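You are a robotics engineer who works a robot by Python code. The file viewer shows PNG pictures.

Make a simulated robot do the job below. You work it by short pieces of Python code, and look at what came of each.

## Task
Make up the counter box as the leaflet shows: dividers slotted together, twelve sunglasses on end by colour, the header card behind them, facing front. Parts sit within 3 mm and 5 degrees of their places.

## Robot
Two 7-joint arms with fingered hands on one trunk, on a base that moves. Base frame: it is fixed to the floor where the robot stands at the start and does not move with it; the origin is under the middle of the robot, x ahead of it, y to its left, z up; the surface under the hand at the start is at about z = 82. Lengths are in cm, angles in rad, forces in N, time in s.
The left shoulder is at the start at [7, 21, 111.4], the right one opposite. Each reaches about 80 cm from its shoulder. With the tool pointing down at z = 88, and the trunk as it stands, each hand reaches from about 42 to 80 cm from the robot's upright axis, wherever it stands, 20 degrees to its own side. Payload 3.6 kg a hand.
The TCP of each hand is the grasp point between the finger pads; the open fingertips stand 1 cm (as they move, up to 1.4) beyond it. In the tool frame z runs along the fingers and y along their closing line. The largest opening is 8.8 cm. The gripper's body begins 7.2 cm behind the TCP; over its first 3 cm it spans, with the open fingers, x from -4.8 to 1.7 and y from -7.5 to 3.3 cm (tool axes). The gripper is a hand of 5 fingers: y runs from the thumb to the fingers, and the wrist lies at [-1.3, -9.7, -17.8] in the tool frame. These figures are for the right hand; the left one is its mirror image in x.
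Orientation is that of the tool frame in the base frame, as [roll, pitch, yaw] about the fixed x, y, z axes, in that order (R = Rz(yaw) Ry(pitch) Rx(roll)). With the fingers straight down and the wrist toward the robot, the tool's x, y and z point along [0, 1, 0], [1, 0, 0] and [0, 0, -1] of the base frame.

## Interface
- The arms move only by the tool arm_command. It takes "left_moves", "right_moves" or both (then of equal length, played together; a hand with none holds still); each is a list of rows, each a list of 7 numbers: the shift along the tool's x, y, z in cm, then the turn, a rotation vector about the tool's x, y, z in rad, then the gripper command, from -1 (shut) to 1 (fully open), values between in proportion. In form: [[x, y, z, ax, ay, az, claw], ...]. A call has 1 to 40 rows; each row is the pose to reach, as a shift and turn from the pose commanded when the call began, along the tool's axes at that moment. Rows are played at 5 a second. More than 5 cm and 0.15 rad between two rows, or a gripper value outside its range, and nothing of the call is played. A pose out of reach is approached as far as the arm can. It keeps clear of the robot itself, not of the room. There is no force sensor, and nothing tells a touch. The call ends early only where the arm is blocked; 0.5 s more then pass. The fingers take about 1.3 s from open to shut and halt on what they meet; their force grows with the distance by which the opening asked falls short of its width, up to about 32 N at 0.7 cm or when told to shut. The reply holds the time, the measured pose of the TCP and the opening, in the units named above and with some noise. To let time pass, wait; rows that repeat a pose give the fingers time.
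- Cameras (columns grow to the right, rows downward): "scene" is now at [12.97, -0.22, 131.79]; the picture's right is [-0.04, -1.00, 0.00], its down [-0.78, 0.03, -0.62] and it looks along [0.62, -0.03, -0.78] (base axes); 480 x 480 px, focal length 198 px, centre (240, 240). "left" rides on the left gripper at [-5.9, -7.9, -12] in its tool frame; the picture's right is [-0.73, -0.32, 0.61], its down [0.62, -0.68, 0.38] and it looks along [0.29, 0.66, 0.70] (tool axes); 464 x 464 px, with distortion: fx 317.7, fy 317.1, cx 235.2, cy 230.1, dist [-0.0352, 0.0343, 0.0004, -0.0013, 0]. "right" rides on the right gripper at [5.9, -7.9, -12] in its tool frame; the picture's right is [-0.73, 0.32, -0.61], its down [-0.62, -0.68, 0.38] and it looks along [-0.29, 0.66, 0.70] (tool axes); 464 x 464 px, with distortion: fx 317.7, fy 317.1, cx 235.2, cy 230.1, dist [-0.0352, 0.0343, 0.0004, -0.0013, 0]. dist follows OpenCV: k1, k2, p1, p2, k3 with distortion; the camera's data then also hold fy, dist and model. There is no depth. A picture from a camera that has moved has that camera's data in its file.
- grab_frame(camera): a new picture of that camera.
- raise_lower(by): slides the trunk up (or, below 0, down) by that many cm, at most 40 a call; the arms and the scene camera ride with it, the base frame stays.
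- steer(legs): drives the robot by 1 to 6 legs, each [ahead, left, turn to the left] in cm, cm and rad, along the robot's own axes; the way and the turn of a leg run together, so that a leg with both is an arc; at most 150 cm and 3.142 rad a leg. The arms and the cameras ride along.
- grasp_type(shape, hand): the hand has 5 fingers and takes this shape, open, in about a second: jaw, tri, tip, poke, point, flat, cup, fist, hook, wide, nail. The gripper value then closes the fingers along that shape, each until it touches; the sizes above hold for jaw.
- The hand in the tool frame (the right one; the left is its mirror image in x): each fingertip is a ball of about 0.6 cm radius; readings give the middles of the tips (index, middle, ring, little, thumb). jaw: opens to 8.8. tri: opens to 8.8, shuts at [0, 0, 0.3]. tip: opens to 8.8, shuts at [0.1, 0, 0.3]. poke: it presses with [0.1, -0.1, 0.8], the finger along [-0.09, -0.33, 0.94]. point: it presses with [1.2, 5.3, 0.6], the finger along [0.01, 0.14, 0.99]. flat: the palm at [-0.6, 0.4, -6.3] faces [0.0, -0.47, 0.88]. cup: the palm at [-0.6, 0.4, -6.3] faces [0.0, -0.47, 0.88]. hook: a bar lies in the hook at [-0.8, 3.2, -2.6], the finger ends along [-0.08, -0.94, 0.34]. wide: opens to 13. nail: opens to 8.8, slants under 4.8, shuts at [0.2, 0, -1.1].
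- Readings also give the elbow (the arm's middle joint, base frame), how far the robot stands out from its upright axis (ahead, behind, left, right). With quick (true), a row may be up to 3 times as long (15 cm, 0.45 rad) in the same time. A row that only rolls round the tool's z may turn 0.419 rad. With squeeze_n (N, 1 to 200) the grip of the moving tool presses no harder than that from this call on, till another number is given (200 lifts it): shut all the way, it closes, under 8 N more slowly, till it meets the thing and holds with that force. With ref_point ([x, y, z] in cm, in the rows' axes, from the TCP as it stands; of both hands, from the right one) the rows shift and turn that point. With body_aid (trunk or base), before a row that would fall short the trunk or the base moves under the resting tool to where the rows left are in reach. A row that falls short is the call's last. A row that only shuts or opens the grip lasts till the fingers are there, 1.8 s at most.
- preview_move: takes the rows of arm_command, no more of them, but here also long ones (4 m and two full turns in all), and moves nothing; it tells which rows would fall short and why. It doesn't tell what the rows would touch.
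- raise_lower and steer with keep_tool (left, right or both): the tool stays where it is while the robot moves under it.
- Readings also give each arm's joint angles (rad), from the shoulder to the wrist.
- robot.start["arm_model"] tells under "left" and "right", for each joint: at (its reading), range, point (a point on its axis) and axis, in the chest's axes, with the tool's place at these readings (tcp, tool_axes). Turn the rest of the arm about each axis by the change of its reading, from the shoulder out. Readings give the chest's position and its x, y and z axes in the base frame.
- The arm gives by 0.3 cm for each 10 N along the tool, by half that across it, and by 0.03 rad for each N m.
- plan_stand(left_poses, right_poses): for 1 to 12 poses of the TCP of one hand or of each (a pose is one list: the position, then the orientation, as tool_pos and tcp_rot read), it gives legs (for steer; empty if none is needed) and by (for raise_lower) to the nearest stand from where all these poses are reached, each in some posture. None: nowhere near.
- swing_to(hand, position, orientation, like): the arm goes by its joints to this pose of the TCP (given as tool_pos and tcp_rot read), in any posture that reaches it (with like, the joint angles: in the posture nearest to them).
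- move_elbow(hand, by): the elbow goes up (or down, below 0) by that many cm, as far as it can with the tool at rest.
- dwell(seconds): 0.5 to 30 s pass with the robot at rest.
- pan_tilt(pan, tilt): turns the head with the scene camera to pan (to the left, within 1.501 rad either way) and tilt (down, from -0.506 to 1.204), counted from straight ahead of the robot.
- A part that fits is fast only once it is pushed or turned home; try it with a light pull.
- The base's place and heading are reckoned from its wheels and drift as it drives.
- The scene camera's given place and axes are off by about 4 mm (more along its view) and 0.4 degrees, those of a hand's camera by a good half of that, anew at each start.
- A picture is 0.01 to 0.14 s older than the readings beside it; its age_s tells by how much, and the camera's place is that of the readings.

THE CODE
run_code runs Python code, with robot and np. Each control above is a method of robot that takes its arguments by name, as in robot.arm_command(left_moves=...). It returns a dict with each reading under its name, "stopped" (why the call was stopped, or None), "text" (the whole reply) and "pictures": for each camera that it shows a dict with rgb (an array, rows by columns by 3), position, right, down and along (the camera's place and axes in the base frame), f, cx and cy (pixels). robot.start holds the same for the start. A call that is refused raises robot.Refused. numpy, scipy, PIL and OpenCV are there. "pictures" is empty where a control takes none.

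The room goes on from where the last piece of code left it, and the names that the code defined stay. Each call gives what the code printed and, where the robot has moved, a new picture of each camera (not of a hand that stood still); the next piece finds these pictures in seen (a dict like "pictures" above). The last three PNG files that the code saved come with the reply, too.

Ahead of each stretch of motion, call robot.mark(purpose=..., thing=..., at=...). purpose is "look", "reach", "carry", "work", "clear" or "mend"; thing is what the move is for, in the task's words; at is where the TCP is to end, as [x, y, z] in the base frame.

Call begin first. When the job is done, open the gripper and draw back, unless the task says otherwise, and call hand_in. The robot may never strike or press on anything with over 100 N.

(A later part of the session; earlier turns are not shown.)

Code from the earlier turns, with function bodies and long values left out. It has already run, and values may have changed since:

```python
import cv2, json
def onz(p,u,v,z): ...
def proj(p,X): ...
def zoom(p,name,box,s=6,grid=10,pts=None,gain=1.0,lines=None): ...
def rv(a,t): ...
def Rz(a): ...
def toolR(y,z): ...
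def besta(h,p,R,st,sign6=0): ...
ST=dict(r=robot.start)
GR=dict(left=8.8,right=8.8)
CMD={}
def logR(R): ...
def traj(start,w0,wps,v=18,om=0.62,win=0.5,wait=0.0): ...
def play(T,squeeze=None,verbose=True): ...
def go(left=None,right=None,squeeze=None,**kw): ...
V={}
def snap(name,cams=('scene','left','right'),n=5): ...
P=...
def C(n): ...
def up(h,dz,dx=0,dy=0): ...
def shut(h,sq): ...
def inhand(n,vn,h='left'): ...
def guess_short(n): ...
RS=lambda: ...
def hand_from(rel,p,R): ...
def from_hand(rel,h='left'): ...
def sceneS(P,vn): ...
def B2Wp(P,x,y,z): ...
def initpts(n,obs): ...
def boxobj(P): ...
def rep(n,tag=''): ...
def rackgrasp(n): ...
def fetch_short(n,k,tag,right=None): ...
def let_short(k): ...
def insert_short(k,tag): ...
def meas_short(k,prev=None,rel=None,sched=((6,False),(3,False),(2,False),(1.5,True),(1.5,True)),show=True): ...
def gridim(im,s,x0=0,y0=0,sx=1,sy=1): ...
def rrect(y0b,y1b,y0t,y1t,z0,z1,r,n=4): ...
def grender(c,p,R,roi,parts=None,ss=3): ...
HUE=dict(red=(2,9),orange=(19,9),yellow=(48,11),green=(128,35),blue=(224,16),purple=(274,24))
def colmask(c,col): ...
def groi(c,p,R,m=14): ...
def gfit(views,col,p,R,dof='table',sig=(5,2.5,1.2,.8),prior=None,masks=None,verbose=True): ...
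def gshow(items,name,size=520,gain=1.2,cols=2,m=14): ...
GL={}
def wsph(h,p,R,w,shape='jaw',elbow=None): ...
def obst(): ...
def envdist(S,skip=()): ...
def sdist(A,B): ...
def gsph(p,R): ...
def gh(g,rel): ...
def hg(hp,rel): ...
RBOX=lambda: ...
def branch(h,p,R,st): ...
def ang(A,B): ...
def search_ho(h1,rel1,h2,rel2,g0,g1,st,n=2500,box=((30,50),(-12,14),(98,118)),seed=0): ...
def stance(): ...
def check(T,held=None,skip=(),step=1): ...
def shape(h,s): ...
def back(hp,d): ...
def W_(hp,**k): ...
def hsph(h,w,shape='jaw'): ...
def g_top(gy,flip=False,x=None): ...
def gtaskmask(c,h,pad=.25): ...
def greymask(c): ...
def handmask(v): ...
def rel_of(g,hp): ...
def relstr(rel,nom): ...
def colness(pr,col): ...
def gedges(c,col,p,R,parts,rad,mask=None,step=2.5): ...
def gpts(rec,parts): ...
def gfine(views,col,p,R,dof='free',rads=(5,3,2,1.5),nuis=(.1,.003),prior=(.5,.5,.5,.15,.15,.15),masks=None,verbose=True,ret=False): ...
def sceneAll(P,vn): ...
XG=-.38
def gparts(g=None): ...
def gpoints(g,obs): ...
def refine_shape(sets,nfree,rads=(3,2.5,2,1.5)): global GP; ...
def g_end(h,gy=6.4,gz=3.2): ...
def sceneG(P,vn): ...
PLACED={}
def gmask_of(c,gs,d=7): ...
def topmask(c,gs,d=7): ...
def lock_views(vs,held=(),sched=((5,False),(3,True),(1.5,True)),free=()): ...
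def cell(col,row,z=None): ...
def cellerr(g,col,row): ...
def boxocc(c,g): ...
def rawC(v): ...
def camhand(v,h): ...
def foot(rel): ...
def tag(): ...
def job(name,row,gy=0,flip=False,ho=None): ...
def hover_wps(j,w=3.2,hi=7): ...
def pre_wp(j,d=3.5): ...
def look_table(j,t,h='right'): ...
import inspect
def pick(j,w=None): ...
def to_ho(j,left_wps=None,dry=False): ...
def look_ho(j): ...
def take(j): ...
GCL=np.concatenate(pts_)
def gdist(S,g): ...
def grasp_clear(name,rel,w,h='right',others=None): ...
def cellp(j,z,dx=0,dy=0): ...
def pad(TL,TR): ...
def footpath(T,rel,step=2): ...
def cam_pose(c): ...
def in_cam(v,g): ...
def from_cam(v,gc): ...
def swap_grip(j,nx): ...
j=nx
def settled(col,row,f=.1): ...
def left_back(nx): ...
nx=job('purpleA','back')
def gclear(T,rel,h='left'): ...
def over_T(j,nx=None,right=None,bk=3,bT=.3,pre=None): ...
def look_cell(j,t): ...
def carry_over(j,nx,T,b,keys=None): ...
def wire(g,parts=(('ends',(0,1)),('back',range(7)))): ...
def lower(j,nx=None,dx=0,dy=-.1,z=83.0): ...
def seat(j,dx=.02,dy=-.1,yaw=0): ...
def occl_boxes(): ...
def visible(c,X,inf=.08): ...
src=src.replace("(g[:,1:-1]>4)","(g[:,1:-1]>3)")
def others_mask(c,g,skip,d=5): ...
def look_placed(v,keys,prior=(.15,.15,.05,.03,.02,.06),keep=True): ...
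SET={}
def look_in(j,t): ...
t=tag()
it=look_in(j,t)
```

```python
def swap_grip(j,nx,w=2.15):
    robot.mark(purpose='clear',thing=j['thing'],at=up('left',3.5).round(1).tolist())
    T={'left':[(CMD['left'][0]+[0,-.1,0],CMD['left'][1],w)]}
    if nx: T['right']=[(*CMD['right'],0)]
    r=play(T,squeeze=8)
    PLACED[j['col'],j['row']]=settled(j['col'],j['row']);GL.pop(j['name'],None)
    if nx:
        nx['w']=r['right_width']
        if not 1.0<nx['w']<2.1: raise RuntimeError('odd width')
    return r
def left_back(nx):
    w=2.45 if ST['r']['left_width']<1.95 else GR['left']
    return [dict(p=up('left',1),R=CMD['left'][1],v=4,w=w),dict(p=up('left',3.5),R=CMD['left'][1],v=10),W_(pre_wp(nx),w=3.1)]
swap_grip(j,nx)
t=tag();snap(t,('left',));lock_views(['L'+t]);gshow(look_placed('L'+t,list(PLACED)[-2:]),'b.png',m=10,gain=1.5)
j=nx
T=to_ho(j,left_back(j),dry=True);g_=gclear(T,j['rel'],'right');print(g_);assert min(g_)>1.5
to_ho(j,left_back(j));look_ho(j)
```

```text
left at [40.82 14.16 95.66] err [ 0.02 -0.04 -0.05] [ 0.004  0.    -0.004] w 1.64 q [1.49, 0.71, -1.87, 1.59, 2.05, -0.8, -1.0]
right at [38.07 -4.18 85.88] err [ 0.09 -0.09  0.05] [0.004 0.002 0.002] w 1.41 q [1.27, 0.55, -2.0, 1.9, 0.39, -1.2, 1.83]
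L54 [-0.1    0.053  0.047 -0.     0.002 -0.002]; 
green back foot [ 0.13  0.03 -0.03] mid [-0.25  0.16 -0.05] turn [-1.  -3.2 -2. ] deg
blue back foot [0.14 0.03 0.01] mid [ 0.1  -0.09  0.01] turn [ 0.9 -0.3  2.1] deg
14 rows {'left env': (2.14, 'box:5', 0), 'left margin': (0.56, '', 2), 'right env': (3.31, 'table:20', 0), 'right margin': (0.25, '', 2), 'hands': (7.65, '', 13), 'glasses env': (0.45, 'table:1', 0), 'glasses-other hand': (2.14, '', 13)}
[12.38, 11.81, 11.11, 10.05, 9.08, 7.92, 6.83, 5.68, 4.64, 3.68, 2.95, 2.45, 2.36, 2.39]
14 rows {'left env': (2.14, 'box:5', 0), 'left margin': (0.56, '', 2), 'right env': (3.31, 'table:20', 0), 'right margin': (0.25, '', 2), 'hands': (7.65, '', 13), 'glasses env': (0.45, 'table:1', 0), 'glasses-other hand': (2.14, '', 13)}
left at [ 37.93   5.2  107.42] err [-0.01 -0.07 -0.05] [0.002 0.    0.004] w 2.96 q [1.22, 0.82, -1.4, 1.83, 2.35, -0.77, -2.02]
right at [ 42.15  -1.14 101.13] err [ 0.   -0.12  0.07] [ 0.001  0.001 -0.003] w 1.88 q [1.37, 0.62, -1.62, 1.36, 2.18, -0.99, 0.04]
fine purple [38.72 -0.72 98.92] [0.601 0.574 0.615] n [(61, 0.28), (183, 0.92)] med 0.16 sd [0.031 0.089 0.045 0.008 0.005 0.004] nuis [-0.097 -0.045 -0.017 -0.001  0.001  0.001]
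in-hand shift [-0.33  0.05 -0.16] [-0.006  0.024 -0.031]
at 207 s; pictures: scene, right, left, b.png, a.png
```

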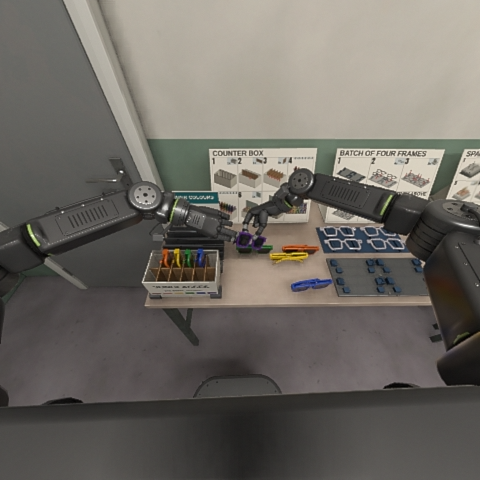

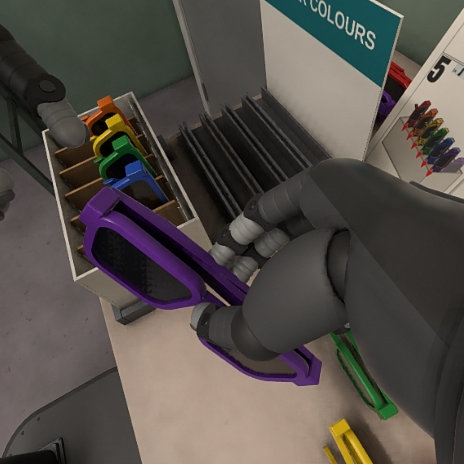

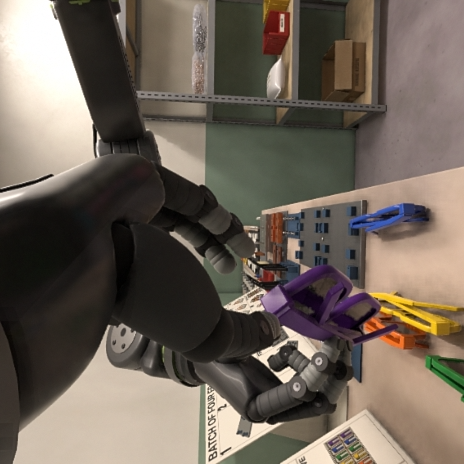

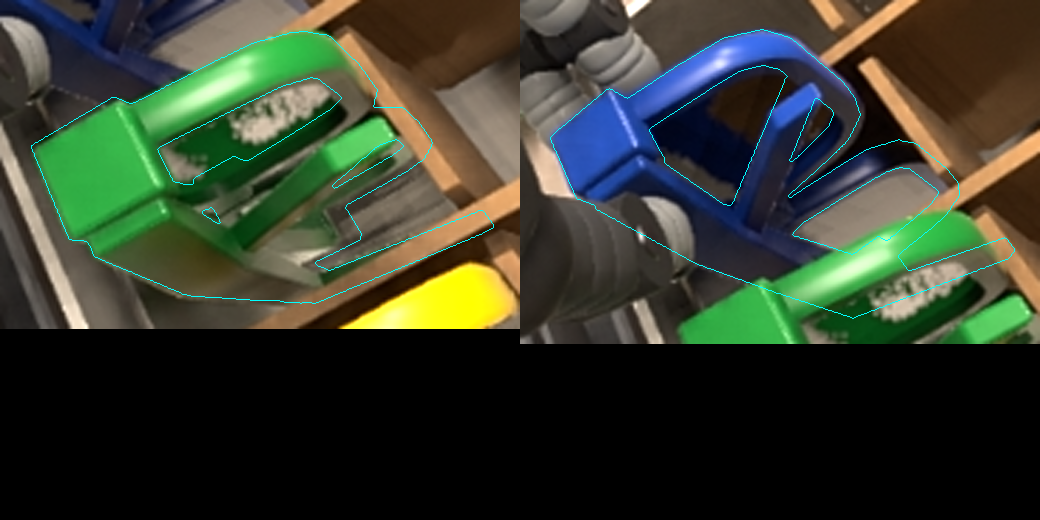

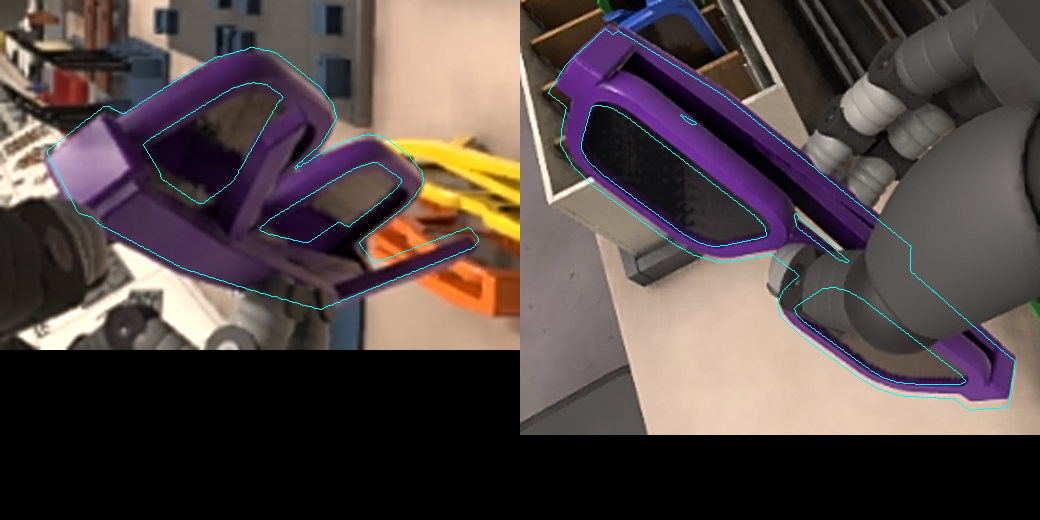

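```python
print(ST['r']['text'][-900:])
def g_tilt(gy,tau,flip=False,lean=0,x=None,gz=3.68):
    p,R=g_top(gy,flip,x);p[2]=gz;return p,rv([1,0,0],lean)@rv([0,1,0],tau)@R
res=[]
for bx_ in(0,4,8,12):
  for hd in(0,-.25,-.5):
    for cz in(112,118,125):
      st=(bx_,-1,hd,cz)
      for tau in(0,.15,.3):
        gp=gh(GL['redA'],g_tilt(0,tau));m,q,e=branch('left',*gp,st)
        if m<0: continue
        S=wsph('left',*gp,3.1,'tri',e);res.append((bx_,hd,cz,tau,round(m,2),envdist(S,('table',)),q.round(2).tolist(),e.round(0).tolist()))
for r in res: print(r)
```

```text
-0.05, 2.14, 0.31, -1.71, -0.53, -0.53], [40.0, 21.0, 115.0])
(4, -0.25, 112, 0, 0.63, (-3.24, 'header:34'), [1.5, 0.98, -1.74, 1.24, 1.23, -0.79, 0.65], [41.0, 36.0, 110.0])
(4, -0.25, 112, 0.15, 0.58, (-0.66, 'header:35'), [1.65, 0.86, -1.99, 1.06, 1.58, -0.83, 0.46], [43.0, 33.0, 113.0])
(4, -0.25, 112, 0.3, 0.43, (0.6, 'header:35'), [1.66, 0.03, 2.1, 0.81, -1.81, -0.98, -0.64], [46.0, 13.0, 113.0])
(4, -0.25, 118, 0, 0.72, (-2.8, 'header:34'), [1.33, 0.93, -1.66, 1.15, 1.15, -0.69, 0.66], [41.0, 35.0, 113.0])
(4, -0.25, 118, 0.15, 0.65, (-0.17, 'header:34'), [1.48, 0.82, -1.91, 0.97, 1.54, -0.74, 0.45], [43.0, 32.0, 115.0])
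(4, -0.25, 118, 0.3, 0.5, (0.61, 'header:35'), [1.45, 0.68, -1.88, 0.69, 1.75, -0.92, 0.21], [45.0, 28.0, 114.0])
(4, -0.25, 125, 0, 0.74, (-2.64, 'header:34'), [1.04, 0.82, -1.34, 0.97, 1.03, -0.64, 0.55], [41.0, 33.0, 114.0])
(4, -0.25, 125, 0.15, 0.72, (0.17, 'header:34'), [1.29, 0.72, -1.82, 0.76, 1.57, -0.64, 0.34], [43.0, 29.0, 117.0])
(4, -0.5, 112, 0, 0.63, (-3.13, 'header:34'), [1.42, 1.42, -1.67, 1.46, 1.17, -0.78, 0.7], [41.0, 37.0, 111.0])
(4, -0.5, 112, 0.15, 0.51, (0.75, 'header:35'), [1.76, 0.15, 2.06, 1.31, -1.41, -0.88, -1.17], [50.0, 6.0, 116.0])
(4, -0.5, 112, 0.3, 0.45, (1.83, 'header:35'), [1.74, 0.21, 2.05, 1.13, -1.67, -0.96, -0.92], [50.0, 8.0, 116.0])
(4, -0.5, 118, 0, 0.72, (-2.69, 'header:34'), [0.97, 1.35, -1.29, 1.38, 1.07, -0.7, 0.72], [42.0, 36.0, 113.0])
(4, -0.5, 118, 0.15, 0.64, (0.09, 'header:34'), [1.49, 1.27, -1.92, 1.23, 1.42, -0.72, 0.56], [44.0, 34.0, 116.0])
(4, -0.5, 118, 0.3, 0.54, (1.25, 'header:35'), [1.48, 1.17, -1.9, 1.05, 1.62, -0.87, 0.36], [46.0, 31.0, 116.0])
(4, -0.5, 125, 0, 0.75, (-2.62, 'header:34'), [0.52, 1.17, -0.8, 1.22, 0.93, -0.66, 0.63], [41.0, 34.0, 114.0])
(4, -0.5, 125, 0.15, 0.72, (0.48, 'header:34'), [1.14, 1.17, -1.65, 1.08, 1.38, -0.62, 0.52], [45.0, 32.0, 119.0])
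(4, -0.5, 125, 0.3, 0.64, (2.1, 'header:35'), [1.19, 1.07, -1.69, 0.87, 1.62, -0.78, 0.29], [46.0, 29.0, 118.0])
(8, 0, 112, 0, 0.62, (-3.25, 'header:34'), [1.51, 0.66, -1.76, 1.19, 1.22, -0.8, 0.67], [41.0, 37.0, 110.0])
(8, 0, 112, 0.15, 0.57, (-0.77, 'header:35'), [1.62, 0.54, -1.95, 1.0, 1.58, -0.84, 0.48], [43.0, 34.0, 112.0])
(8, 0, 112, 0.3, 0.45, (0.09, 'header:35'), [1.64, 0.38, -2.12, 0.72, 1.94, -0.95, 0.24], [44.0, 29.0, 113.0])
(8, 0, 118, 0, 0.71, (-2.82, 'header:34'), [1.39, 0.62, -1.74, 1.1, 1.15, -0.7, 0.68], [41.0, 35.0, 113.0])
(8, 0, 118, 0.15, 0.63, (-0.21, 'header:34'), [1.49, 0.5, -1.93, 0.9, 1.54, -0.75, 0.46], [43.0, 32.0, 115.0])
(8, 0, 118, 0.3, 0.48, (0.42, 'header:35'), [1.45, 0.34, -1.91, 0.58, 1.77, -0.93, 0.19], [44.0, 28.0, 114.0])
(8, 0, 125, 0, 0.75, (-2.64, 'header:34'), [1.16, 0.53, -1.52, 0.91, 1.03, -0.65, 0.57], [41.0, 33.0, 114.0])
(8, 0, 125, 0.15, 0.64, (-0.28, 'header:34'), [1.2, 0.41, -1.53, 0.67, 1.28, -0.77, 0.31], [42.0, 29.0, 115.0])
(8, -0.25, 112, 0, 0.59, (-3.07, 'header:34'), [1.52, 1.11, -1.76, 1.48, 1.11, -0.82, 0.8], [42.0, 39.0, 111.0])
(8, -0.25, 112, 0.15, 0.5, (-0.29, 'header:35'), [1.73, 0.99, -2.06, 1.33, 1.44, -0.83, 0.65], [44.0, 37.0, 114.0])
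(8, -0.25, 112, 0.3, 0.44, (0.48, 'header:35'), [1.69, 0.9, -2.02, 1.15, 1.63, -0.97, 0.47], [46.0, 34.0, 113.0])
(8, -0.25, 118, 0, 0.68, (-2.64, 'header:34'), [1.31, 1.06, -1.65, 1.4, 1.01, -0.73, 0.83], [43.0, 38.0, 113.0])
(8, -0.25, 118, 0.15, 0.6, (0.18, 'header:34'), [1.53, 0.96, -1.96, 1.26, 1.36, -0.74, 0.67], [45.0, 36.0, 116.0])
(8, -0.25, 118, 0.3, 0.53, (1.32, 'header:35'), [1.52, 0.87, -1.94, 1.07, 1.58, -0.88, 0.46], [46.0, 33.0, 116.0])
(8, -0.25, 125, 0, 0.72, (-2.15, 'header:34'), [1.11, 0.97, -1.56, 1.24, 0.92, -0.62, 0.85], [43.0, 36.0, 116.0])
(8, -0.25, 125, 0.15, 0.71, (0.56, 'header:34'), [1.31, 0.88, -1.85, 1.1, 1.31, -0.64, 0.64], [45.0, 34.0, 119.0])
(8, -0.25, 125, 0.3, 0.63, (2.17, 'header:35'), [1.32, 0.78, -1.84, 0.9, 1.57, -0.78, 0.39], [47.0, 31.0, 118.0])
(8, -0.5, 112, 0, 0.49, (-3.55, 'header:34'), [0.1, 1.44, -0.24, 1.66, 1.01, -0.93, 0.73], [42.0, 39.0, 108.0])
(8, -0.5, 112, 0.15, 0.49, (-1.03, 'header:35'), [1.59, 1.46, -1.82, 1.54, 1.28, -0.93, 0.65], [44.0, 38.0, 111.0])
(8, -0.5, 112, 0.3, 0.46, (2.86, 'header:35'), [1.79, 0.12, 2.05, 1.38, -1.56, -0.95, -1.1], [53.0, 6.0, 117.0])
(8, -0.5, 118, 0, 0.68, (-2.56, 'header:34'), [0.55, 1.44, -0.89, 1.58, 0.95, -0.73, 0.86], [43.0, 38.0, 114.0])
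(8, -0.5, 118, 0.15, 0.57, (-0.14, 'header:35'), [0.96, 1.4, -1.27, 1.46, 1.19, -0.84, 0.67], [45.0, 37.0, 114.0])
(8, -0.5, 118, 0.3, 0.55, (1.76, 'header:35'), [1.58, 1.31, -2.0, 1.32, 1.5, -0.86, 0.53], [47.0, 35.0, 117.0])
(8, -0.5, 125, 0, 0.72, (-2.07, 'header:34'), [0.45, 1.31, -0.89, 1.44, 0.83, -0.62, 0.89], [43.0, 37.0, 117.0])
(8, -0.5, 125, 0.15, 0.73, (0.77, 'header:34'), [1.06, 1.3, -1.59, 1.33, 1.18, -0.63, 0.74], [46.0, 35.0, 120.0])
(8, -0.5, 125, 0.3, 0.65, (2.66, 'header:35'), [1.16, 1.22, -1.67, 1.17, 1.45, -0.76, 0.5], [48.0, 33.0, 119.0])
(12, 0, 112, 0, 0.58, (-3.06, 'header:34'), [1.53, 0.79, -1.78, 1.44, 1.1, -0.84, 0.83], [43.0, 40.0, 110.0])
(12, 0, 112, 0.15, 0.57, (-0.37, 'header:35'), [1.67, 0.68, -1.99, 1.29, 1.44, -0.84, 0.67], [45.0, 37.0, 113.0])
(12, 0, 112, 0.3, 0.43, (0.41, 'header:35'), [1.65, 0.58, -1.96, 1.1, 1.63, -0.98, 0.48], [46.0, 35.0, 113.0])
(12, 0, 118, 0, 0.66, (-2.64, 'header:34'), [1.39, 0.75, -1.75, 1.36, 1.0, -0.75, 0.87], [43.0, 39.0, 113.0])
(12, 0, 118, 0.15, 0.6, (0.17, 'header:34'), [1.53, 0.64, -1.97, 1.21, 1.36, -0.76, 0.69], [45.0, 36.0, 116.0])
(12, 0, 118, 0.3, 0.52, (1.23, 'header:35'), [1.52, 0.55, -1.94, 1.02, 1.59, -0.9, 0.47], [47.0, 34.0, 116.0])
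(12, 0, 125, 0, 0.73, (-2.16, 'header:34'), [1.24, 0.67, -1.73, 1.2, 0.91, -0.63, 0.88], [43.0, 37.0, 116.0])
(12, 0, 125, 0.15, 0.68, (0.2, 'header:34'), [1.27, 0.59, -1.73, 1.05, 1.2, -0.74, 0.62], [45.0, 35.0, 116.0])
(12, 0, 125, 0.3, 0.62, (2.05, 'header:35'), [1.36, 0.46, -1.92, 0.83, 1.59, -0.8, 0.39], [47.0, 31.0, 118.0])
(12, -0.25, 112, 0, 0.56, (-2.89, 'header:34'), [1.54, 1.21, -1.79, 1.68, 1.02, -0.86, 0.92], [44.0, 41.0, 111.0])
(12, -0.25, 112, 0.15, 0.46, (-1.05, 'header:35'), [1.57, 1.14, -1.8, 1.56, 1.24, -0.96, 0.75], [45.0, 40.0, 111.0])
(12, -0.25, 112, 0.3, 0.45, (1.01, 'header:35'), [1.78, 1.02, -2.1, 1.41, 1.54, -0.96, 0.62], [48.0, 37.0, 114.0])
(12, -0.25, 118, 0, 0.64, (-2.47, 'header:34'), [1.28, 1.17, -1.64, 1.6, 0.89, -0.78, 0.96], [44.0, 41.0, 114.0])
(12, -0.25, 118, 0.15, 0.55, (0.49, 'header:34'), [1.58, 1.07, -2.02, 1.49, 1.22, -0.76, 0.84], [47.0, 38.0, 117.0])
(12, -0.25, 118, 0.3, 0.54, (1.86, 'header:35'), [1.57, 1.0, -1.99, 1.34, 1.46, -0.88, 0.63], [48.0, 37.0, 117.0])
(12, -0.25, 125, 0, 0.74, (-2.0, 'header:34'), [1.04, 1.08, -1.52, 1.46, 0.76, -0.67, 1.0], [45.0, 39.0, 117.0])
(12, -0.25, 125, 0.15, 0.69, (0.88, 'header:34'), [1.32, 1.01, -1.88, 1.35, 1.12, -0.66, 0.85], [47.0, 37.0, 120.0])
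(12, -0.25, 125, 0.3, 0.64, (2.76, 'header:35'), [1.34, 0.93, -1.87, 1.2, 1.4, -0.78, 0.61], [49.0, 35.0, 120.0])
(12, -0.5, 112, 0, 0.45, (-3.45, 'header:34'), [-0.63, 1.41, 0.48, 1.84, 0.95, -0.96, 0.81], [43.0, 41.0, 108.0])
(12, -0.5, 112, 0.15, 0.42, (1.93, 'header:34'), [1.83, 0.02, 2.06, 1.73, -1.21, -0.94, -1.49], [56.0, 3.0, 119.0])
(12, -0.5, 112, 0.3, 0.45, (3.03, 'leaf0:32'), [1.82, 0.05, 2.04, 1.6, -1.47, -0.96, -1.27], [56.0, 4.0, 118.0])
(12, -0.5, 118, 0, 0.65, (-2.43, 'header:34'), [-0.37, 1.46, -0.0, 1.76, 0.84, -0.77, 0.96], [44.0, 40.0, 114.0])
(12, -0.5, 118, 0.15, 0.55, (-0.04, 'header:35'), [0.33, 1.48, -0.67, 1.66, 1.09, -0.86, 0.78], [46.0, 39.0, 114.0])
(12, -0.5, 118, 0.3, 0.44, (3.03, 'leaf0:32'), [1.71, 0.09, 2.13, 1.53, -1.36, -0.89, -1.32], [57.0, 4.0, 121.0])
(12, -0.5, 125, 0, 0.74, (-1.94, 'header:34'), [0.02, 1.34, -0.49, 1.62, 0.7, -0.67, 1.01], [45.0, 39.0, 117.0])
(12, -0.5, 125, 0.15, 0.75, (1.03, 'header:34'), [0.88, 1.4, -1.43, 1.53, 1.02, -0.65, 0.9], [48.0, 37.0, 120.0])
(12, -0.5, 125, 0.3, 0.65, (3.03, 'leaf0:32'), [1.08, 1.34, -1.61, 1.41, 1.3, -0.76, 0.67], [50.0, 36.0, 120.0])
at 207 s; pictures: none, as the robot has not moved
```

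```python
def g_lean(lam,gy=6.3,gz=3.5,x=.82,tau=0,flip=False):
    # thumb on the lens side (or on the temples with flip); lam 0 = from the brow, pi/2 = from the up end
    R=rv([1,0,0],-lam)@rv([0,1,0],tau)@toolR([-1 if flip else 1,0,0],[0,0,-1]);return np.array([x,gy,gz]),R
print(g_lean(1.0)[1].round(2))
for lam in(.9,1.05,1.2):
    rel=g_lean(lam);gp=gh(GL['redA'],rel)
    for st in[(-9,3.8,0,125),(0,0,0,125),(6,0,0,125),(12,0,0,125),(6,0,0,112),(12,0,0,112),(12,0,0,100),(6,0,-.3,112)]:
        m,q,e=besta('left',*gp,st)
        if m<0: continue
        S=wsph('left',*gp,3.1,'tri',e);print('pick',lam,st,m,envdist(S,('table',)),envdist(S,('header','rack')),q,e)
    gp=gh(cell('red','back'),rel);gp2=gh(cell('red','back',93.5),rel)
    for st in[(-9,3.8,0,125),(-9,3.8,0,140),(0,0,0,125),(0,0,0,140),(6,0,0,135),(0,0,.4,135),(0,-10,.4,135),(-9,-10,0,135)]:
        print('   place',lam,st,besta('left',*gp,st),besta('left',*gp2,st)[0])
```

```text
[[ 0.    1.    0.  ]
 [ 0.54  0.   -0.84]
 [-0.84  0.   -0.54]]
pick 0.9 (12, 0, 0, 112) 0.53 (4.1, 'wall:7') (1.32, 'table:17') [ 1.    0.82 -1.01  0.9   2.22 -0.89 -0.19] [ 39.  42. 101.]
pick 0.9 (12, 0, 0, 100) 0.52 (4.1, 'wall:7') (1.32, 'table:17') [ 1.32  0.97 -1.29  1.09  2.28 -0.89  0.04] [38. 45. 96.]
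pick 0.9 (6, 0, -0.3, 112) 0.49 (4.1, 'wall:7') (1.32, 'table:17') [ 1.37  1.11 -1.97  0.76  0.07  0.86  2.52] [ 42.  39. 108.]
   place 0.9 (-9, 3.8, 0, 125) (-0.02, array([ 1.7 , -0.39,  2.57,  0.98,  0.  ,  1.44, -1.75]), array([ 27.,  15., 126.])) -0.11
   place 0.9 (-9, 3.8, 0, 140) (-9, None, None) -0.03
   place 0.9 (0, 0, 0, 125) (-0.1, array([ 1.91, -0.47,  2.66,  1.56, -0.02,  1.06, -1.75]), array([ 34.,   8., 132.])) -0.13
   place 0.9 (0, 0, 0, 140) (-0.01, array([ 1.45, -0.37,  2.58,  1.16,  0.01,  1.05, -1.61]), array([ 36.,  11., 134.])) -0.08
   place 0.9 (6, 0, 0, 135) (-0.06, array([ 1.66,  0.4 , -2.63,  1.62,  1.83, -1.43,  2.33]), array([ 42.,  32., 135.])) -0.12
   place 0.9 (0, 0, 0.4, 135) (-0.17, array([ 1.42, -0.57,  2.72,  0.67,  2.88, -1.45,  1.54]), array([ 28.,  18., 128.])) -0.22
   place 0.9 (0, -10, 0.4, 135) (-0.04, array([ 1.39, -0.41,  2.61,  0.62, -0.23,  1.36, -1.75]), array([ 28.,  13., 127.])) -0.15
   place 0.9 (-9, -10, 0, 135) (0.03, array([ 1.34, -0.04,  2.42,  0.55,  0.03,  1.38, -1.84]), array([ 27.,  12., 126.])) 0.12
pick 1.05 (12, 0, 0, 112) 0.51 (4.1, 'wall:7') (0.72, 'table:17') [ 1.38  0.79 -2.03  0.76  0.21  0.9   2.49] [ 42.  41. 106.]
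pick 1.05 (12, 0, 0, 100) 0.45 (4.1, 'wall:7') (0.72, 'table:17') [ 1.17  0.93 -1.07  1.02  2.32 -0.96  0.01] [38. 44. 93.]
pick 1.05 (6, 0, -0.3, 112) 0.38 (4.1, 'wall:7') (0.72, 'table:17') [ 1.15  1.04 -1.67  0.56  0.04  1.04  2.55] [ 42.  37. 104.]
   place 1.05 (-9, 3.8, 0, 125) (-0.05, array([ 1.81, -0.44,  2.61,  1.18,  0.02,  1.23, -1.67]), array([ 26.,  13., 129.])) -0.09
   place 1.05 (-9, 3.8, 0, 140) (0.07, array([ 1.29, -0.33,  2.37,  0.65,  0.18,  1.3 , -1.57]), array([ 26.,  17., 130.])) -0.02
   place 1.05 (0, 0, 0, 125) (-0.08, array([ 1.96,  0.43, -2.63,  1.69,  1.88, -1.5 ,  2.3 ]), array([ 34.,  32., 133.])) -0.16
   place 1.05 (0, 0, 0, 140) (-0.02, array([ 1.51,  0.34, -2.58,  1.33,  1.75, -1.37,  2.3 ]), array([ 36.,  30., 136.])) -0.05
   place 1.05 (6, 0, 0, 135) (-0.03, array([ 1.66,  0.51, -2.54,  1.75, -1.5 ,  1.44, -0.62]), array([ 41.,  35., 135.])) -0.1
   place 1.05 (0, 0, 0.4, 135) (-0.09, array([ 1.55, -0.22, -2.66,  0.96,  1.97, -1.47,  1.99]), array([ 29.,  26., 132.])) -0.09
   place 1.05 (0, -10, 0.4, 135) (-0.06, array([ 1.51,  0.01, -2.54,  0.93, -1.42,  1.47, -1.27]), array([ 27.,  23., 131.])) -0.08
   place 1.05 (-9, -10, 0, 135) (0.22, array([ 1.43, -0.18,  2.31,  0.89,  0.2 ,  1.1 , -1.84]), array([ 28.,   8., 129.])) 0.14
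pick 1.2 (12, 0, 0, 112) 0.36 (4.09, 'wall:7') (0.16, 'table:17') [ 1.19  0.73 -1.65  0.57  0.03  1.05  2.59] [ 42.  39. 103.]
pick 1.2 (12, 0, 0, 100) 0.38 (4.09, 'wall:7') (0.16, 'table:17') [ 1.06  0.87 -0.87  0.95  2.35 -1.03 -0.  ] [39. 43. 91.]
   place 1.2 (-9, 3.8, 0, 125) (-0.09, array([ 1.9 , -0.49,  2.65,  1.35,  0.03,  1.03, -1.59]), array([ 25.,  12., 131.])) -0.13
   place 1.2 (-9, 3.8, 0, 140) (0.02, array([ 1.44,  0.16, -2.54,  0.95,  1.8 , -1.38,  2.19]), array([ 28.,  28., 134.])) -0.05
   place 1.2 (0, 0, 0, 125) (-0.09, array([ 2.02,  0.45, -2.65,  1.82,  1.79, -1.4 ,  2.46]), array([ 34.,  33., 135.])) -0.12
   place 1.2 (0, 0, 0, 140) (0.05, array([ 1.52,  0.45, -2.49,  1.49, -1.6 ,  1.36, -0.63]), array([ 35.,  33., 136.])) -0.05
   place 1.2 (6, 0, 0, 135) (0.0, array([ 1.7 ,  0.54, -2.56,  1.87,  1.51, -1.38,  2.71]), array([ 40.,  35., 136.])) -0.06
   place 1.2 (0, 0, 0.4, 135) (0.02, array([ 1.6 , -0.12, -2.54,  1.17,  1.78, -1.39,  2.22]), array([ 28.,  29., 133.])) -0.01
   place 1.2 (0, -10, 0.4, 135) (0.02, array([ 1.59,  0.08, -2.54,  1.14,  1.65, -1.34,  2.08]), array([ 26.,  25., 133.])) -0.03
   place 1.2 (-9, -10, 0, 135) (0.15, array([ 1.5 , -0.25,  2.33,  1.11,  0.25,  0.86, -1.81]), array([ 28.,   5., 131.])) 0.12
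at 207 s; pictures: none, as the robot has not moved
```

```python
print([k for k in V if k[0]=='S'])
snap('55',('scene',))
c=C('S55');zoom(c,'a.png',(330,180,480,400),5,gain=1.8,grid=20)
c2=C('S37b')
for uv in[(435,325),(437,338),(196,343),(162,308)]: print(uv,np.round(onz(c2,uv,0),1),np.round(onz(c2,uv,78),1))
print({k:v for k,v in ST['r'].items() if k not in('text','pictures')})
```

```text
['S0', 'S1', 'S2', 'S3', 'S6', 'S7', 'S11', 'S27', 'S28', 'S29', 'S31', 'S34', 'S35', 'S36', 'S37b']
Traceback (most recent call last):
  File "code106", line 5, in <module>
    for uv in[(435,325),(437,338),(196,343),(162,308)]: print(uv,np.round(onz(c2,uv,0),1),np.round(onz(c2,uv,78),1))
                                                                          ~~~^^^^^^^^^
TypeError: onz() missing 1 required positional argument: 'z'
at 207 s; pictures: a.png
```

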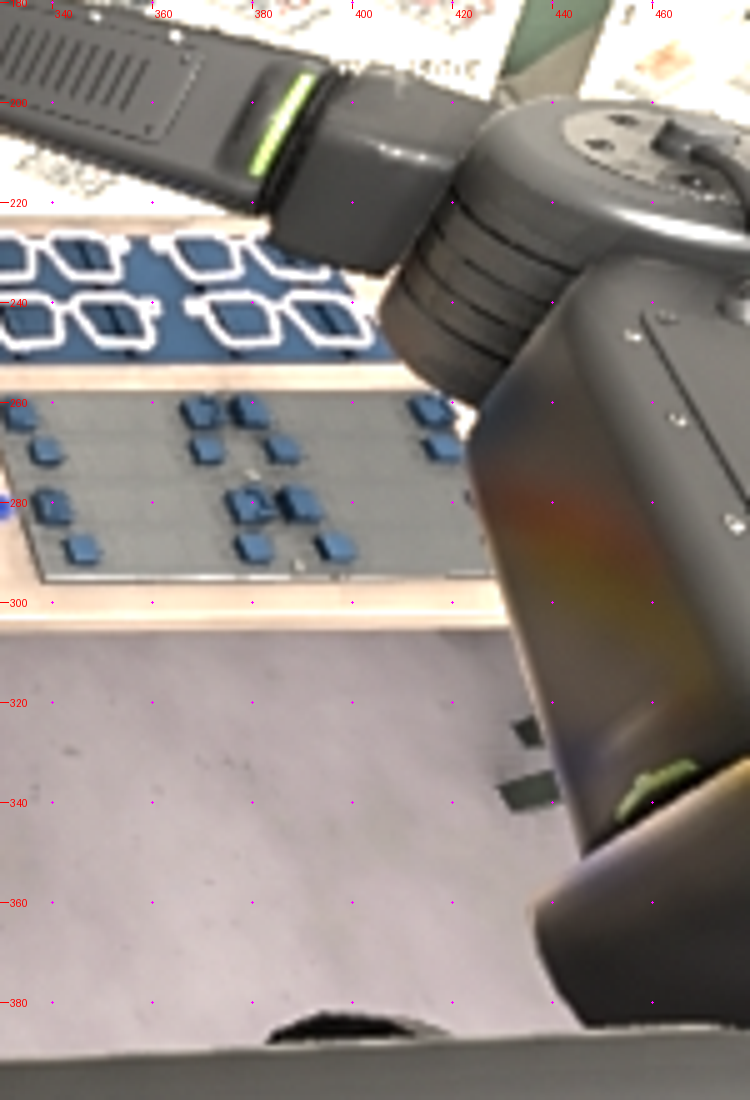

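```python
for uv in[(431,339),(433,326),(196,343),(162,308),(240,376),(195,395),(282,395)]: print(uv,np.round(onz(c,*uv,0),1),np.round(onz(c,*uv,20),1))
print({k:v for k,v in ST['r'].items() if k not in('text','pictures')})
zoom(C('S0'),'a.png',(0,0,480,480),2,grid=40,gain=1.3)
zoom(C('S1'),'b.png',(0,0,480,480),2,grid=40,gain=1.3)
zoom(C('S2'),'c.png',(0,0,480,480),2,grid=40,gain=1.3)
```

```text
(431, 339) [  30.6 -128.2    0. ] [  27.  -110.2   20. ]
(433, 326) [  38.7 -135.     0. ] [  34.  -116.1   20. ]
(196, 343) [33.6 30.9  0. ] [29.6 27.2 20. ]
(162, 308) [58.  58.4  0. ] [50.6 50.9 20. ]
(240, 376) [14.4  2.2  0. ] [13.   2.4 20. ]
(195, 395) [ 6.2 28.7  0. ] [ 5.9 25.3 20. ]
(282, 395) [  4.4 -21.9   0. ] [  4.3 -18.4  20. ]
{'stopped': None, 'clock': 206.7, 'left_tool_pos': [37.93, 5.2, 107.42], 'left_tcp_rot': [2.761, -0.758, -0.51], 'left_width': 2.96, 'left_shape': 'tri', 'left_fingertips': [[-0.74, 2.07, 0.35], [0.74, 2.12, 0.23], [2.11, -0.63, -4.59], [3.12, -0.67, -5.14], [-0.04, -2.22, 0.28]], 'left_joint angles': [1.216, 0.819, -1.4, 1.826, 2.347, -0.768, -2.019], 'left_elbow': [19.99, 45.75, 119.44], 'right_tool_pos': [42.15, -1.14, 101.13], 'right_tcp_rot': [-2.766, -0.74, 2.096], 'right_width': 1.88, 'right_shape': 'tri', 'right_fingertips': [[0.67, 1.5, 0.32], [-0.83, 1.54, 0.29], [-2.12, -0.51, -5.39], [-3.08, -0.61, -5.85], [0.0, -1.64, 0.24]], 'right_joint angles': [1.368, 0.618, -1.621, 1.365, 2.182, -0.993, 0.045], 'right_elbow': [24.38, -32.56, 121.82], "left joints allow a turn about the tool's z of": [3.84, -1.92], "right joints allow a turn about the tool's z of": [1.745, -0.698], 'trunk travel left (down, up)': [-80.6, 13.4], 'robot x, y, heading': [-9.05, 3.81, 0.001], 'stands out': [61.2, 26.7, 48.4, 43.2], 'chest position': [-8.5, 3.91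, 127.0], 'chest axes': [[1.0, 0.001, -0.0032], [-0.001, 1.0, -0.0001], [0.0032, 0.0001, 1.0]], 'head pan, tilt': [-0.04, 0.895]}
at 207 s; pictures: a.png, b.png, c.png
```

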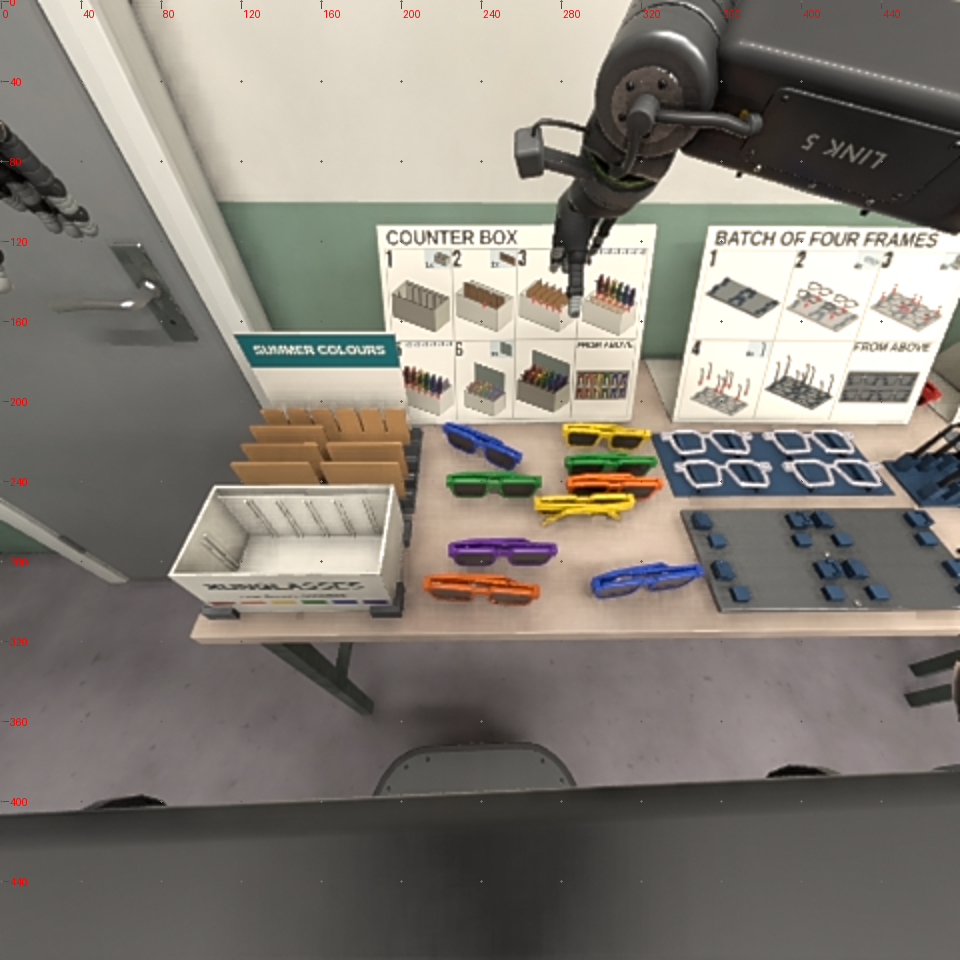

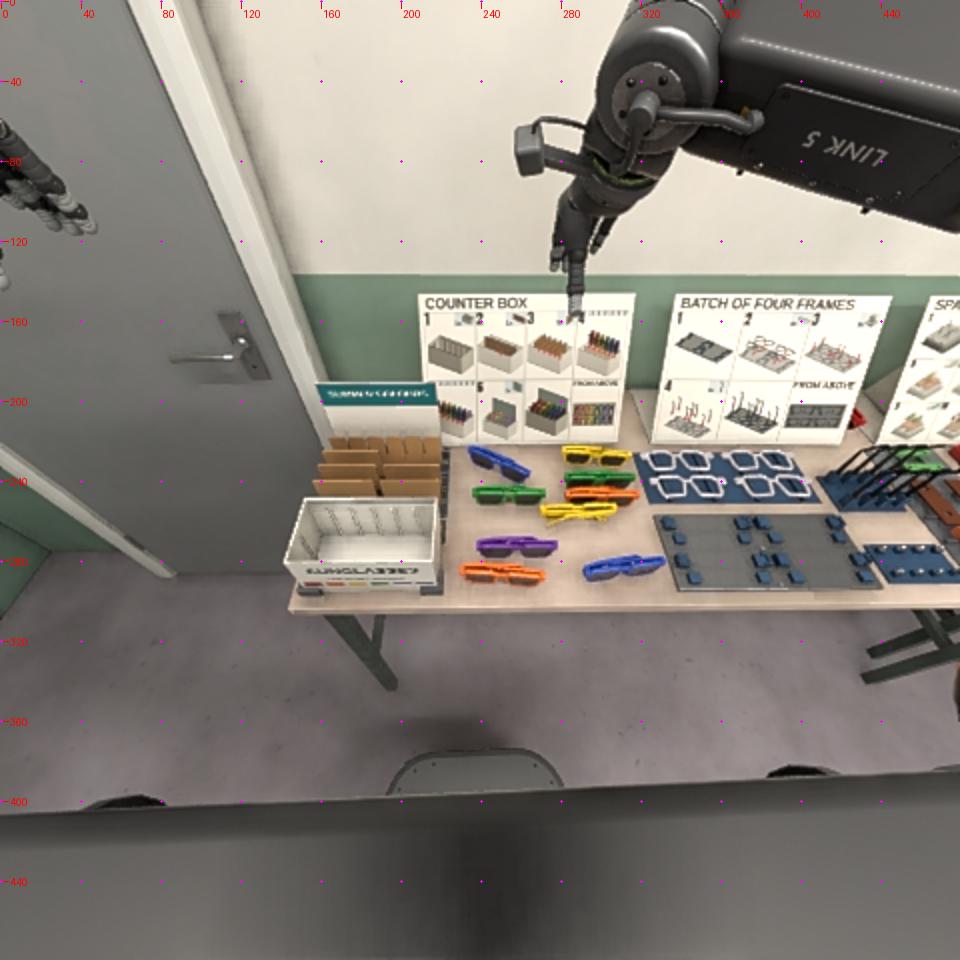

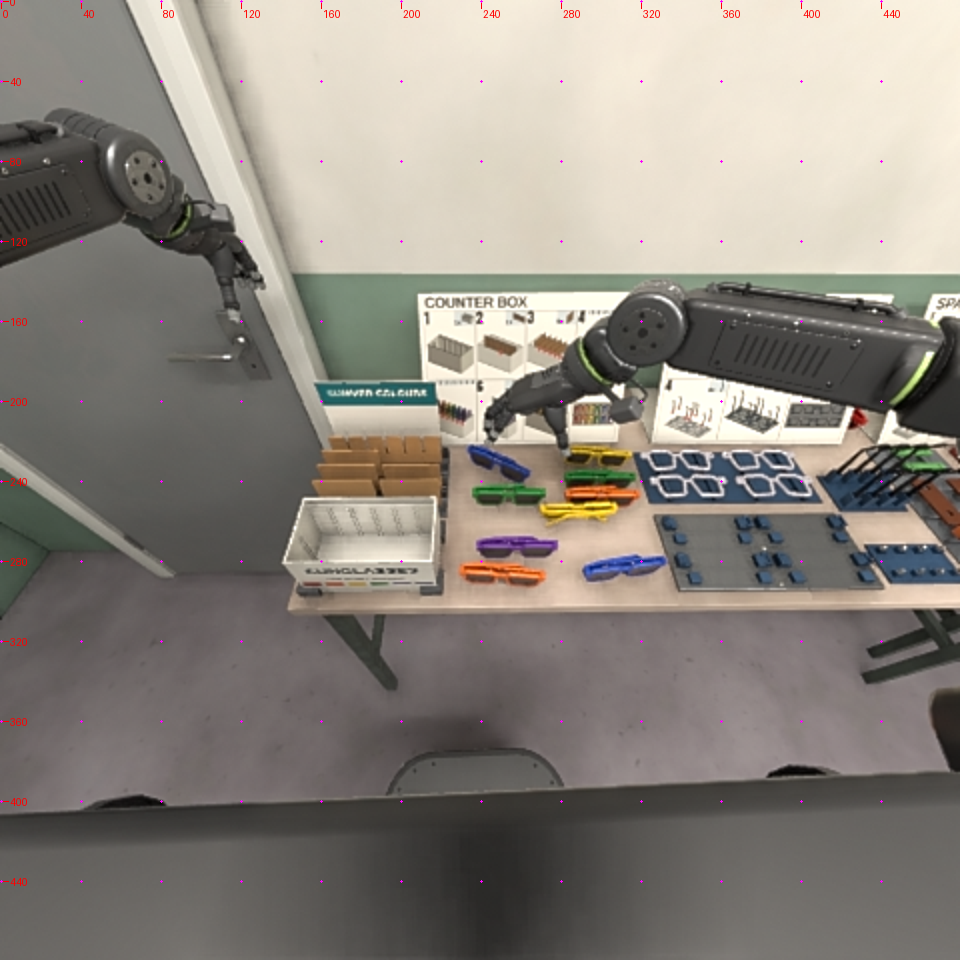

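```python
relA=g_tilt(-.5,.33);relR=g_end('right')
for st in[(12,-1,0,127),(10,-1,-.15,127),(8,-1,-.25,127),(12,-1,0,133),(10,-1,-.15,133)]:
    gp=gh(GL['redA'],relA);m,q,e=branch('left',*gp,st);S=wsph('left',*gp,3.1,'tri',e)
    m2=branch('left',gp[0]+[0,0,23],gp[1],st)[0]
    o=[branch('right',*gh(cell('red','back',z),relR),st) for z in(82.4,97)]
    print(st,round(m,2),round(m2,2),envdist(S,('table',)),envdist(S,('table','header')),[(round(a[0],2),a[1].round(2).tolist(),a[2].round(0).tolist()) for a in o])
print(grasp_clear('redA',relA,3.0,'left'))
for gy in(-3,-2,-1,0,1,2,3): print(gy,grasp_clear('redA',g_tilt(gy,.33),3.0,'left'),sdist(wsph('left',*g_tilt(gy,.33),1.8,'tri'),wsph('right',*relR,3,'tri')))
```

```text
(12, -1, 0, 127) 0.61 0.37 (2.42, 'header:35') (2.42, 'leaf0:32') [(0.1, [0.99, -0.3, -1.53, 1.42, 0.9, -1.05, 0.15], [43.0, -10.0, 112.0]), (0.09, [1.59, -0.32, -1.55, 1.53, 1.37, -0.98, 0.36], [47.0, -10.0, 128.0])]
(10, -1, -0.15, 127) 0.62 0.3 (2.42, 'leaf0:32') (2.42, 'leaf0:32') [(-0.06, [1.0, -0.47, -1.55, 1.22, 1.02, -1.0, -0.04], [38.0, -10.0, 113.0]), (-0.08, [1.59, -0.48, -1.55, 1.33, 1.5, -0.95, 0.14], [42.0, -10.0, 128.0])]
(8, -1, -0.25, 127) 0.62 0.33 (2.42, 'leaf0:32') (2.42, 'leaf0:32') [(-0.19, [1.0, -0.59, -1.57, 1.03, 1.12, -0.97, -0.22], [34.0, -9.0, 114.0]), (-0.2, [1.59, -0.6, -1.55, 1.16, 1.61, -0.95, -0.05], [37.0, -10.0, 128.0])]
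(12, -1, 0, 133) -9 0.4 (2.42, 'leaf0:32') (2.42, 'leaf0:32') [(0.1, [0.91, -0.3, -1.62, 1.31, 0.86, -0.92, 0.1], [41.0, -10.0, 116.0]), (0.09, [1.37, -0.31, -1.57, 1.52, 1.17, -1.0, 0.33], [47.0, -10.0, 127.0])]
(10, -1, -0.15, 133) 0.34 0.38 (2.42, 'leaf0:32') (2.42, 'leaf0:32') [(-0.07, [0.81, -0.47, -1.54, 1.09, 0.91, -0.95, -0.19], [35.0, -9.0, 115.0]), (-0.07, [1.36, -0.47, -1.58, 1.32, 1.3, -0.97, 0.12], [41.0, -10.0, 128.0])]
{'redA': (0.13, 0), 'purpleB': (0.89, 20)}
-3 {'redA': (-0.31, 0), 'purpleB': (0.65, 20)} 4.240456454748316
-2 {'redA': (-0.05, 0), 'purpleB': (0.97, 20)} 3.3380097901151027
-1 {'redA': (0.12, 0), 'purpleB': (0.89, 20)} 2.4132936401777783
0 {'redA': (0.15, 0), 'purpleB': (0.89, 20)} 1.5374801673380305
1 {'redA': (0.19, 0), 'purpleB': (0.8, 20)} 0.7692426073410875
2 {'redA': (0.17, 0), 'purpleB': (0.79, 21)} 0.2602741739961074
3 {'redA': (0.2, 0), 'purpleB': (0.62, 20)} -0.14100543973470192
at 207 s; pictures: none, as the robot has not moved
```

```python
relA=g_tilt(-1.2,.33,x=1.3)
print(grasp_clear('redA',relA,3.2,'left'))
for st in[(-9,3.8,0,127),(0,3.8,0,127),(5,3.8,0,127),(5,10,0,127),(12,-1,.15,127),(12,-1,.3,127),(6,-1,.3,127),(0,-1,.3,127),(0,-1,.2,127),(12,-4,.3,127),(14,-5,.2,127)]:
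    gp=gh(GL['redA'],relA);m,q,e=branch('left',*gp,st)
    o=[branch('right',*gh(cell('red','back',z),relR),st) for z in(82.4,97)]
    print(st,'pick',round(m,2),'place',[(round(a[0],2),a[1].round(2).tolist(),a[2].round(0).tolist()) if a[0]>-5 else None for a in o])
am=robot.start['arm_model']['right'];print([jn['range'] for jn in am['joints']] if 'joints' in am else am.keys())
```

```text
{'redA': (0.35, 0), 'purpleB': (0.98, 20)}
(-9, 3.8, 0, 127) pick -9 place [(0.04, [1.28, -0.36, -1.58, 0.63, 1.75, -0.87, -0.72], [24.0, -4.0, 119.0]), (0.12, [1.59, -0.29, -1.56, 0.82, 1.88, -1.01, -0.52], [27.0, -6.0, 128.0])]
(0, 3.8, 0, 127) pick -9 place [(0.23, [1.15, -0.17, -1.51, 1.23, 1.26, -0.92, -0.2], [34.0, -9.0, 115.0]), (0.25, [1.59, -0.15, -1.56, 1.34, 1.63, -0.94, -0.07], [37.0, -10.0, 128.0])]
(5, 3.8, 0, 127) pick -9 place [(0.26, [1.13, -0.14, -1.55, 1.43, 1.12, -0.94, 0.02], [39.0, -10.0, 114.0]), (0.27, [1.59, -0.14, -1.55, 1.53, 1.5, -0.95, 0.15], [42.0, -10.0, 128.0])]
(5, 10, 0, 127) pick -9 place [(0.46, [1.24, 0.06, -1.66, 1.66, 1.16, -0.85, 0.11], [41.0, -10.0, 117.0]), (0.46, [1.59, 0.07, -1.55, 1.76, 1.48, -0.95, 0.18], [43.0, -10.0, 128.0])]
(12, -1, 0.15, 127) pick -9 place [(0.26, [1.12, -0.14, -1.6, 1.56, 0.9, -0.99, 0.36], [48.0, -10.0, 114.0]), (0.25, [1.59, -0.15, -1.55, 1.66, 1.3, -1.01, 0.5], [50.0, -9.0, 128.0])]
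(12, -1, 0.3, 127) pick -9 place [(0.42, [1.24, 0.02, -1.68, 1.69, 0.88, -0.94, 0.58], [52.0, -8.0, 117.0]), (0.42, [1.72, 0.01, -1.67, 1.79, 1.31, -0.91, 0.67], [53.0, -8.0, 131.0])]
(6, -1, 0.3, 127) pick -9 place [(0.47, [1.24, 0.07, -1.63, 1.56, 1.03, -0.87, 0.35], [46.0, -10.0, 117.0]), (0.47, [1.72, 0.07, -1.69, 1.66, 1.45, -0.85, 0.43], [48.0, -9.0, 131.0])]
(0, -1, 0.3, 127) pick -9 place [(0.48, [1.25, 0.08, -1.59, 1.38, 1.21, -0.83, 0.1], [41.0, -10.0, 117.0]), (0.5, [1.71, 0.09, -1.7, 1.48, 1.62, -0.83, 0.17], [42.0, -10.0, 131.0])]
(0, -1, 0.2, 127) pick -9 place [(0.34, [1.26, -0.07, -1.61, 1.25, 1.28, -0.82, -0.01], [38.0, -10.0, 118.0]), (0.36, [1.59, -0.04, -1.56, 1.36, 1.55, -0.94, 0.07], [40.0, -10.0, 128.0])]
(12, -4, 0.3, 127) pick -9 place [(0.33, [1.12, -0.07, -1.56, 1.56, 0.86, -1.01, 0.44], [50.0, -9.0, 114.0]), (0.33, [1.59, -0.07, -1.55, 1.66, 1.26, -1.03, 0.58], [52.0, -8.0, 128.0])]
(14, -5, 0.2, 127) pick -9 place [(0.17, [1.12, -0.23, -1.6, 1.46, 0.88, -0.99, 0.41], [49.0, -9.0, 114.0]), (0.16, [1.59, -0.24, -1.55, 1.56, 1.27, -1.02, 0.54], [52.0, -9.0, 128.0])]
dict_keys(['at', 'range', 'point', 'axis', 'slides', 'tcp', 'tool_axes'])
at 207 s; pictures: none, as the robot has not moved
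```

```python
stA=(10,0,-.15,127);stB=(1,7,0,127)
def ride(g,s0,s1):
    Q=Rz(s1[2]-s0[2]);return Q@(g[0]-[s0[0],s0[1],0])+[s1[0],s1[1],0],Q@g[1]
g0=ride((GL['redA'][0]+[-6,0,23.5],GL['redA'][1]),stA,stB)
OB=obst()
for seed in range(3):
    c_,d=search_ho('left',relA,'right',relR,g0,cell('red','back'),stB,n=2500,box=((38,60),(-5,26),(104,122)),seed=seed)
    print(round(c_,2),d[0][0].round(1),logR(d[0][1]).round(2),d[1:])
    if seed==0 or c_<bestA[0]: bestA=(c_,d)
```

```text
6.25 [ 55.4   4.7 111.9] [-0.6   0.06  1.06] (0.5, 0.48, array([ 2.08,  0.44, -2.06,  1.73,  1.69, -0.91,  2.42]), array([ 0.26,  0.16, -1.  ,  2.03, -1.09, -0.92, -1.  ]), 6.1, 20.3, 1.8, 3.3)
6.53 [ 63.  -6. 105.] [-0.71  0.25  1.31] (0.51, 0.5, array([ 1.7 ,  0.11, -1.9 ,  1.12,  1.76, -0.89,  2.42]), array([ 0.87,  0.82, -1.51,  2.02, -0.73, -0.83, -0.49]), 6.0, 20.3, 2.3, 3.2)
6.05 [ 60.    2.9 112.1] [-0.61  0.17  1.05] (0.5, 0.5, array([ 1.99,  0.32, -2.05,  1.39,  1.96, -0.91,  2.09]), array([ 0.32,  0.11, -0.88,  1.97, -0.88, -0.91, -1.18]), 7.6, 20.3, 1.8, 3.2)
at 207 s; pictures: none, as the robot has not moved
```

```python
def colness(pr,col):
    im=np.clip(pr,0,255).astype('float32')/255; h,s,v=np.moveaxis(cv2.cvtColor(im,cv2.COLOR_RGB2HSV),2,0)
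    h0,w=HUE[col]; dh=np.abs((h-h0+180)%360-180)
    if col in('purple','blue','green'): return np.clip(s*1.6,0,1)*np.clip((w*1.7-dh)/(w*.8),0,1)*np.clip(v/.16,0,1)
    return s*np.clip((w*1.7-dh)/(w*.8),0,1)*np.clip(v/.3,0,1)
look_ho(j)
```

```text
fine purple [38.77 -0.71 99.  ] [0.605 0.573 0.614] n [(97, 0.48), (182, 0.92)] med 0.3 sd [0.027 0.081 0.048 0.006 0.005 0.004] nuis [-0.053 -0.026  0.034 -0.     0.001  0.001]
in-hand shift [-0.31  0.09 -0.07] [-0.004  0.022 -0.03 ]
at 207 s; pictures: a.png
```

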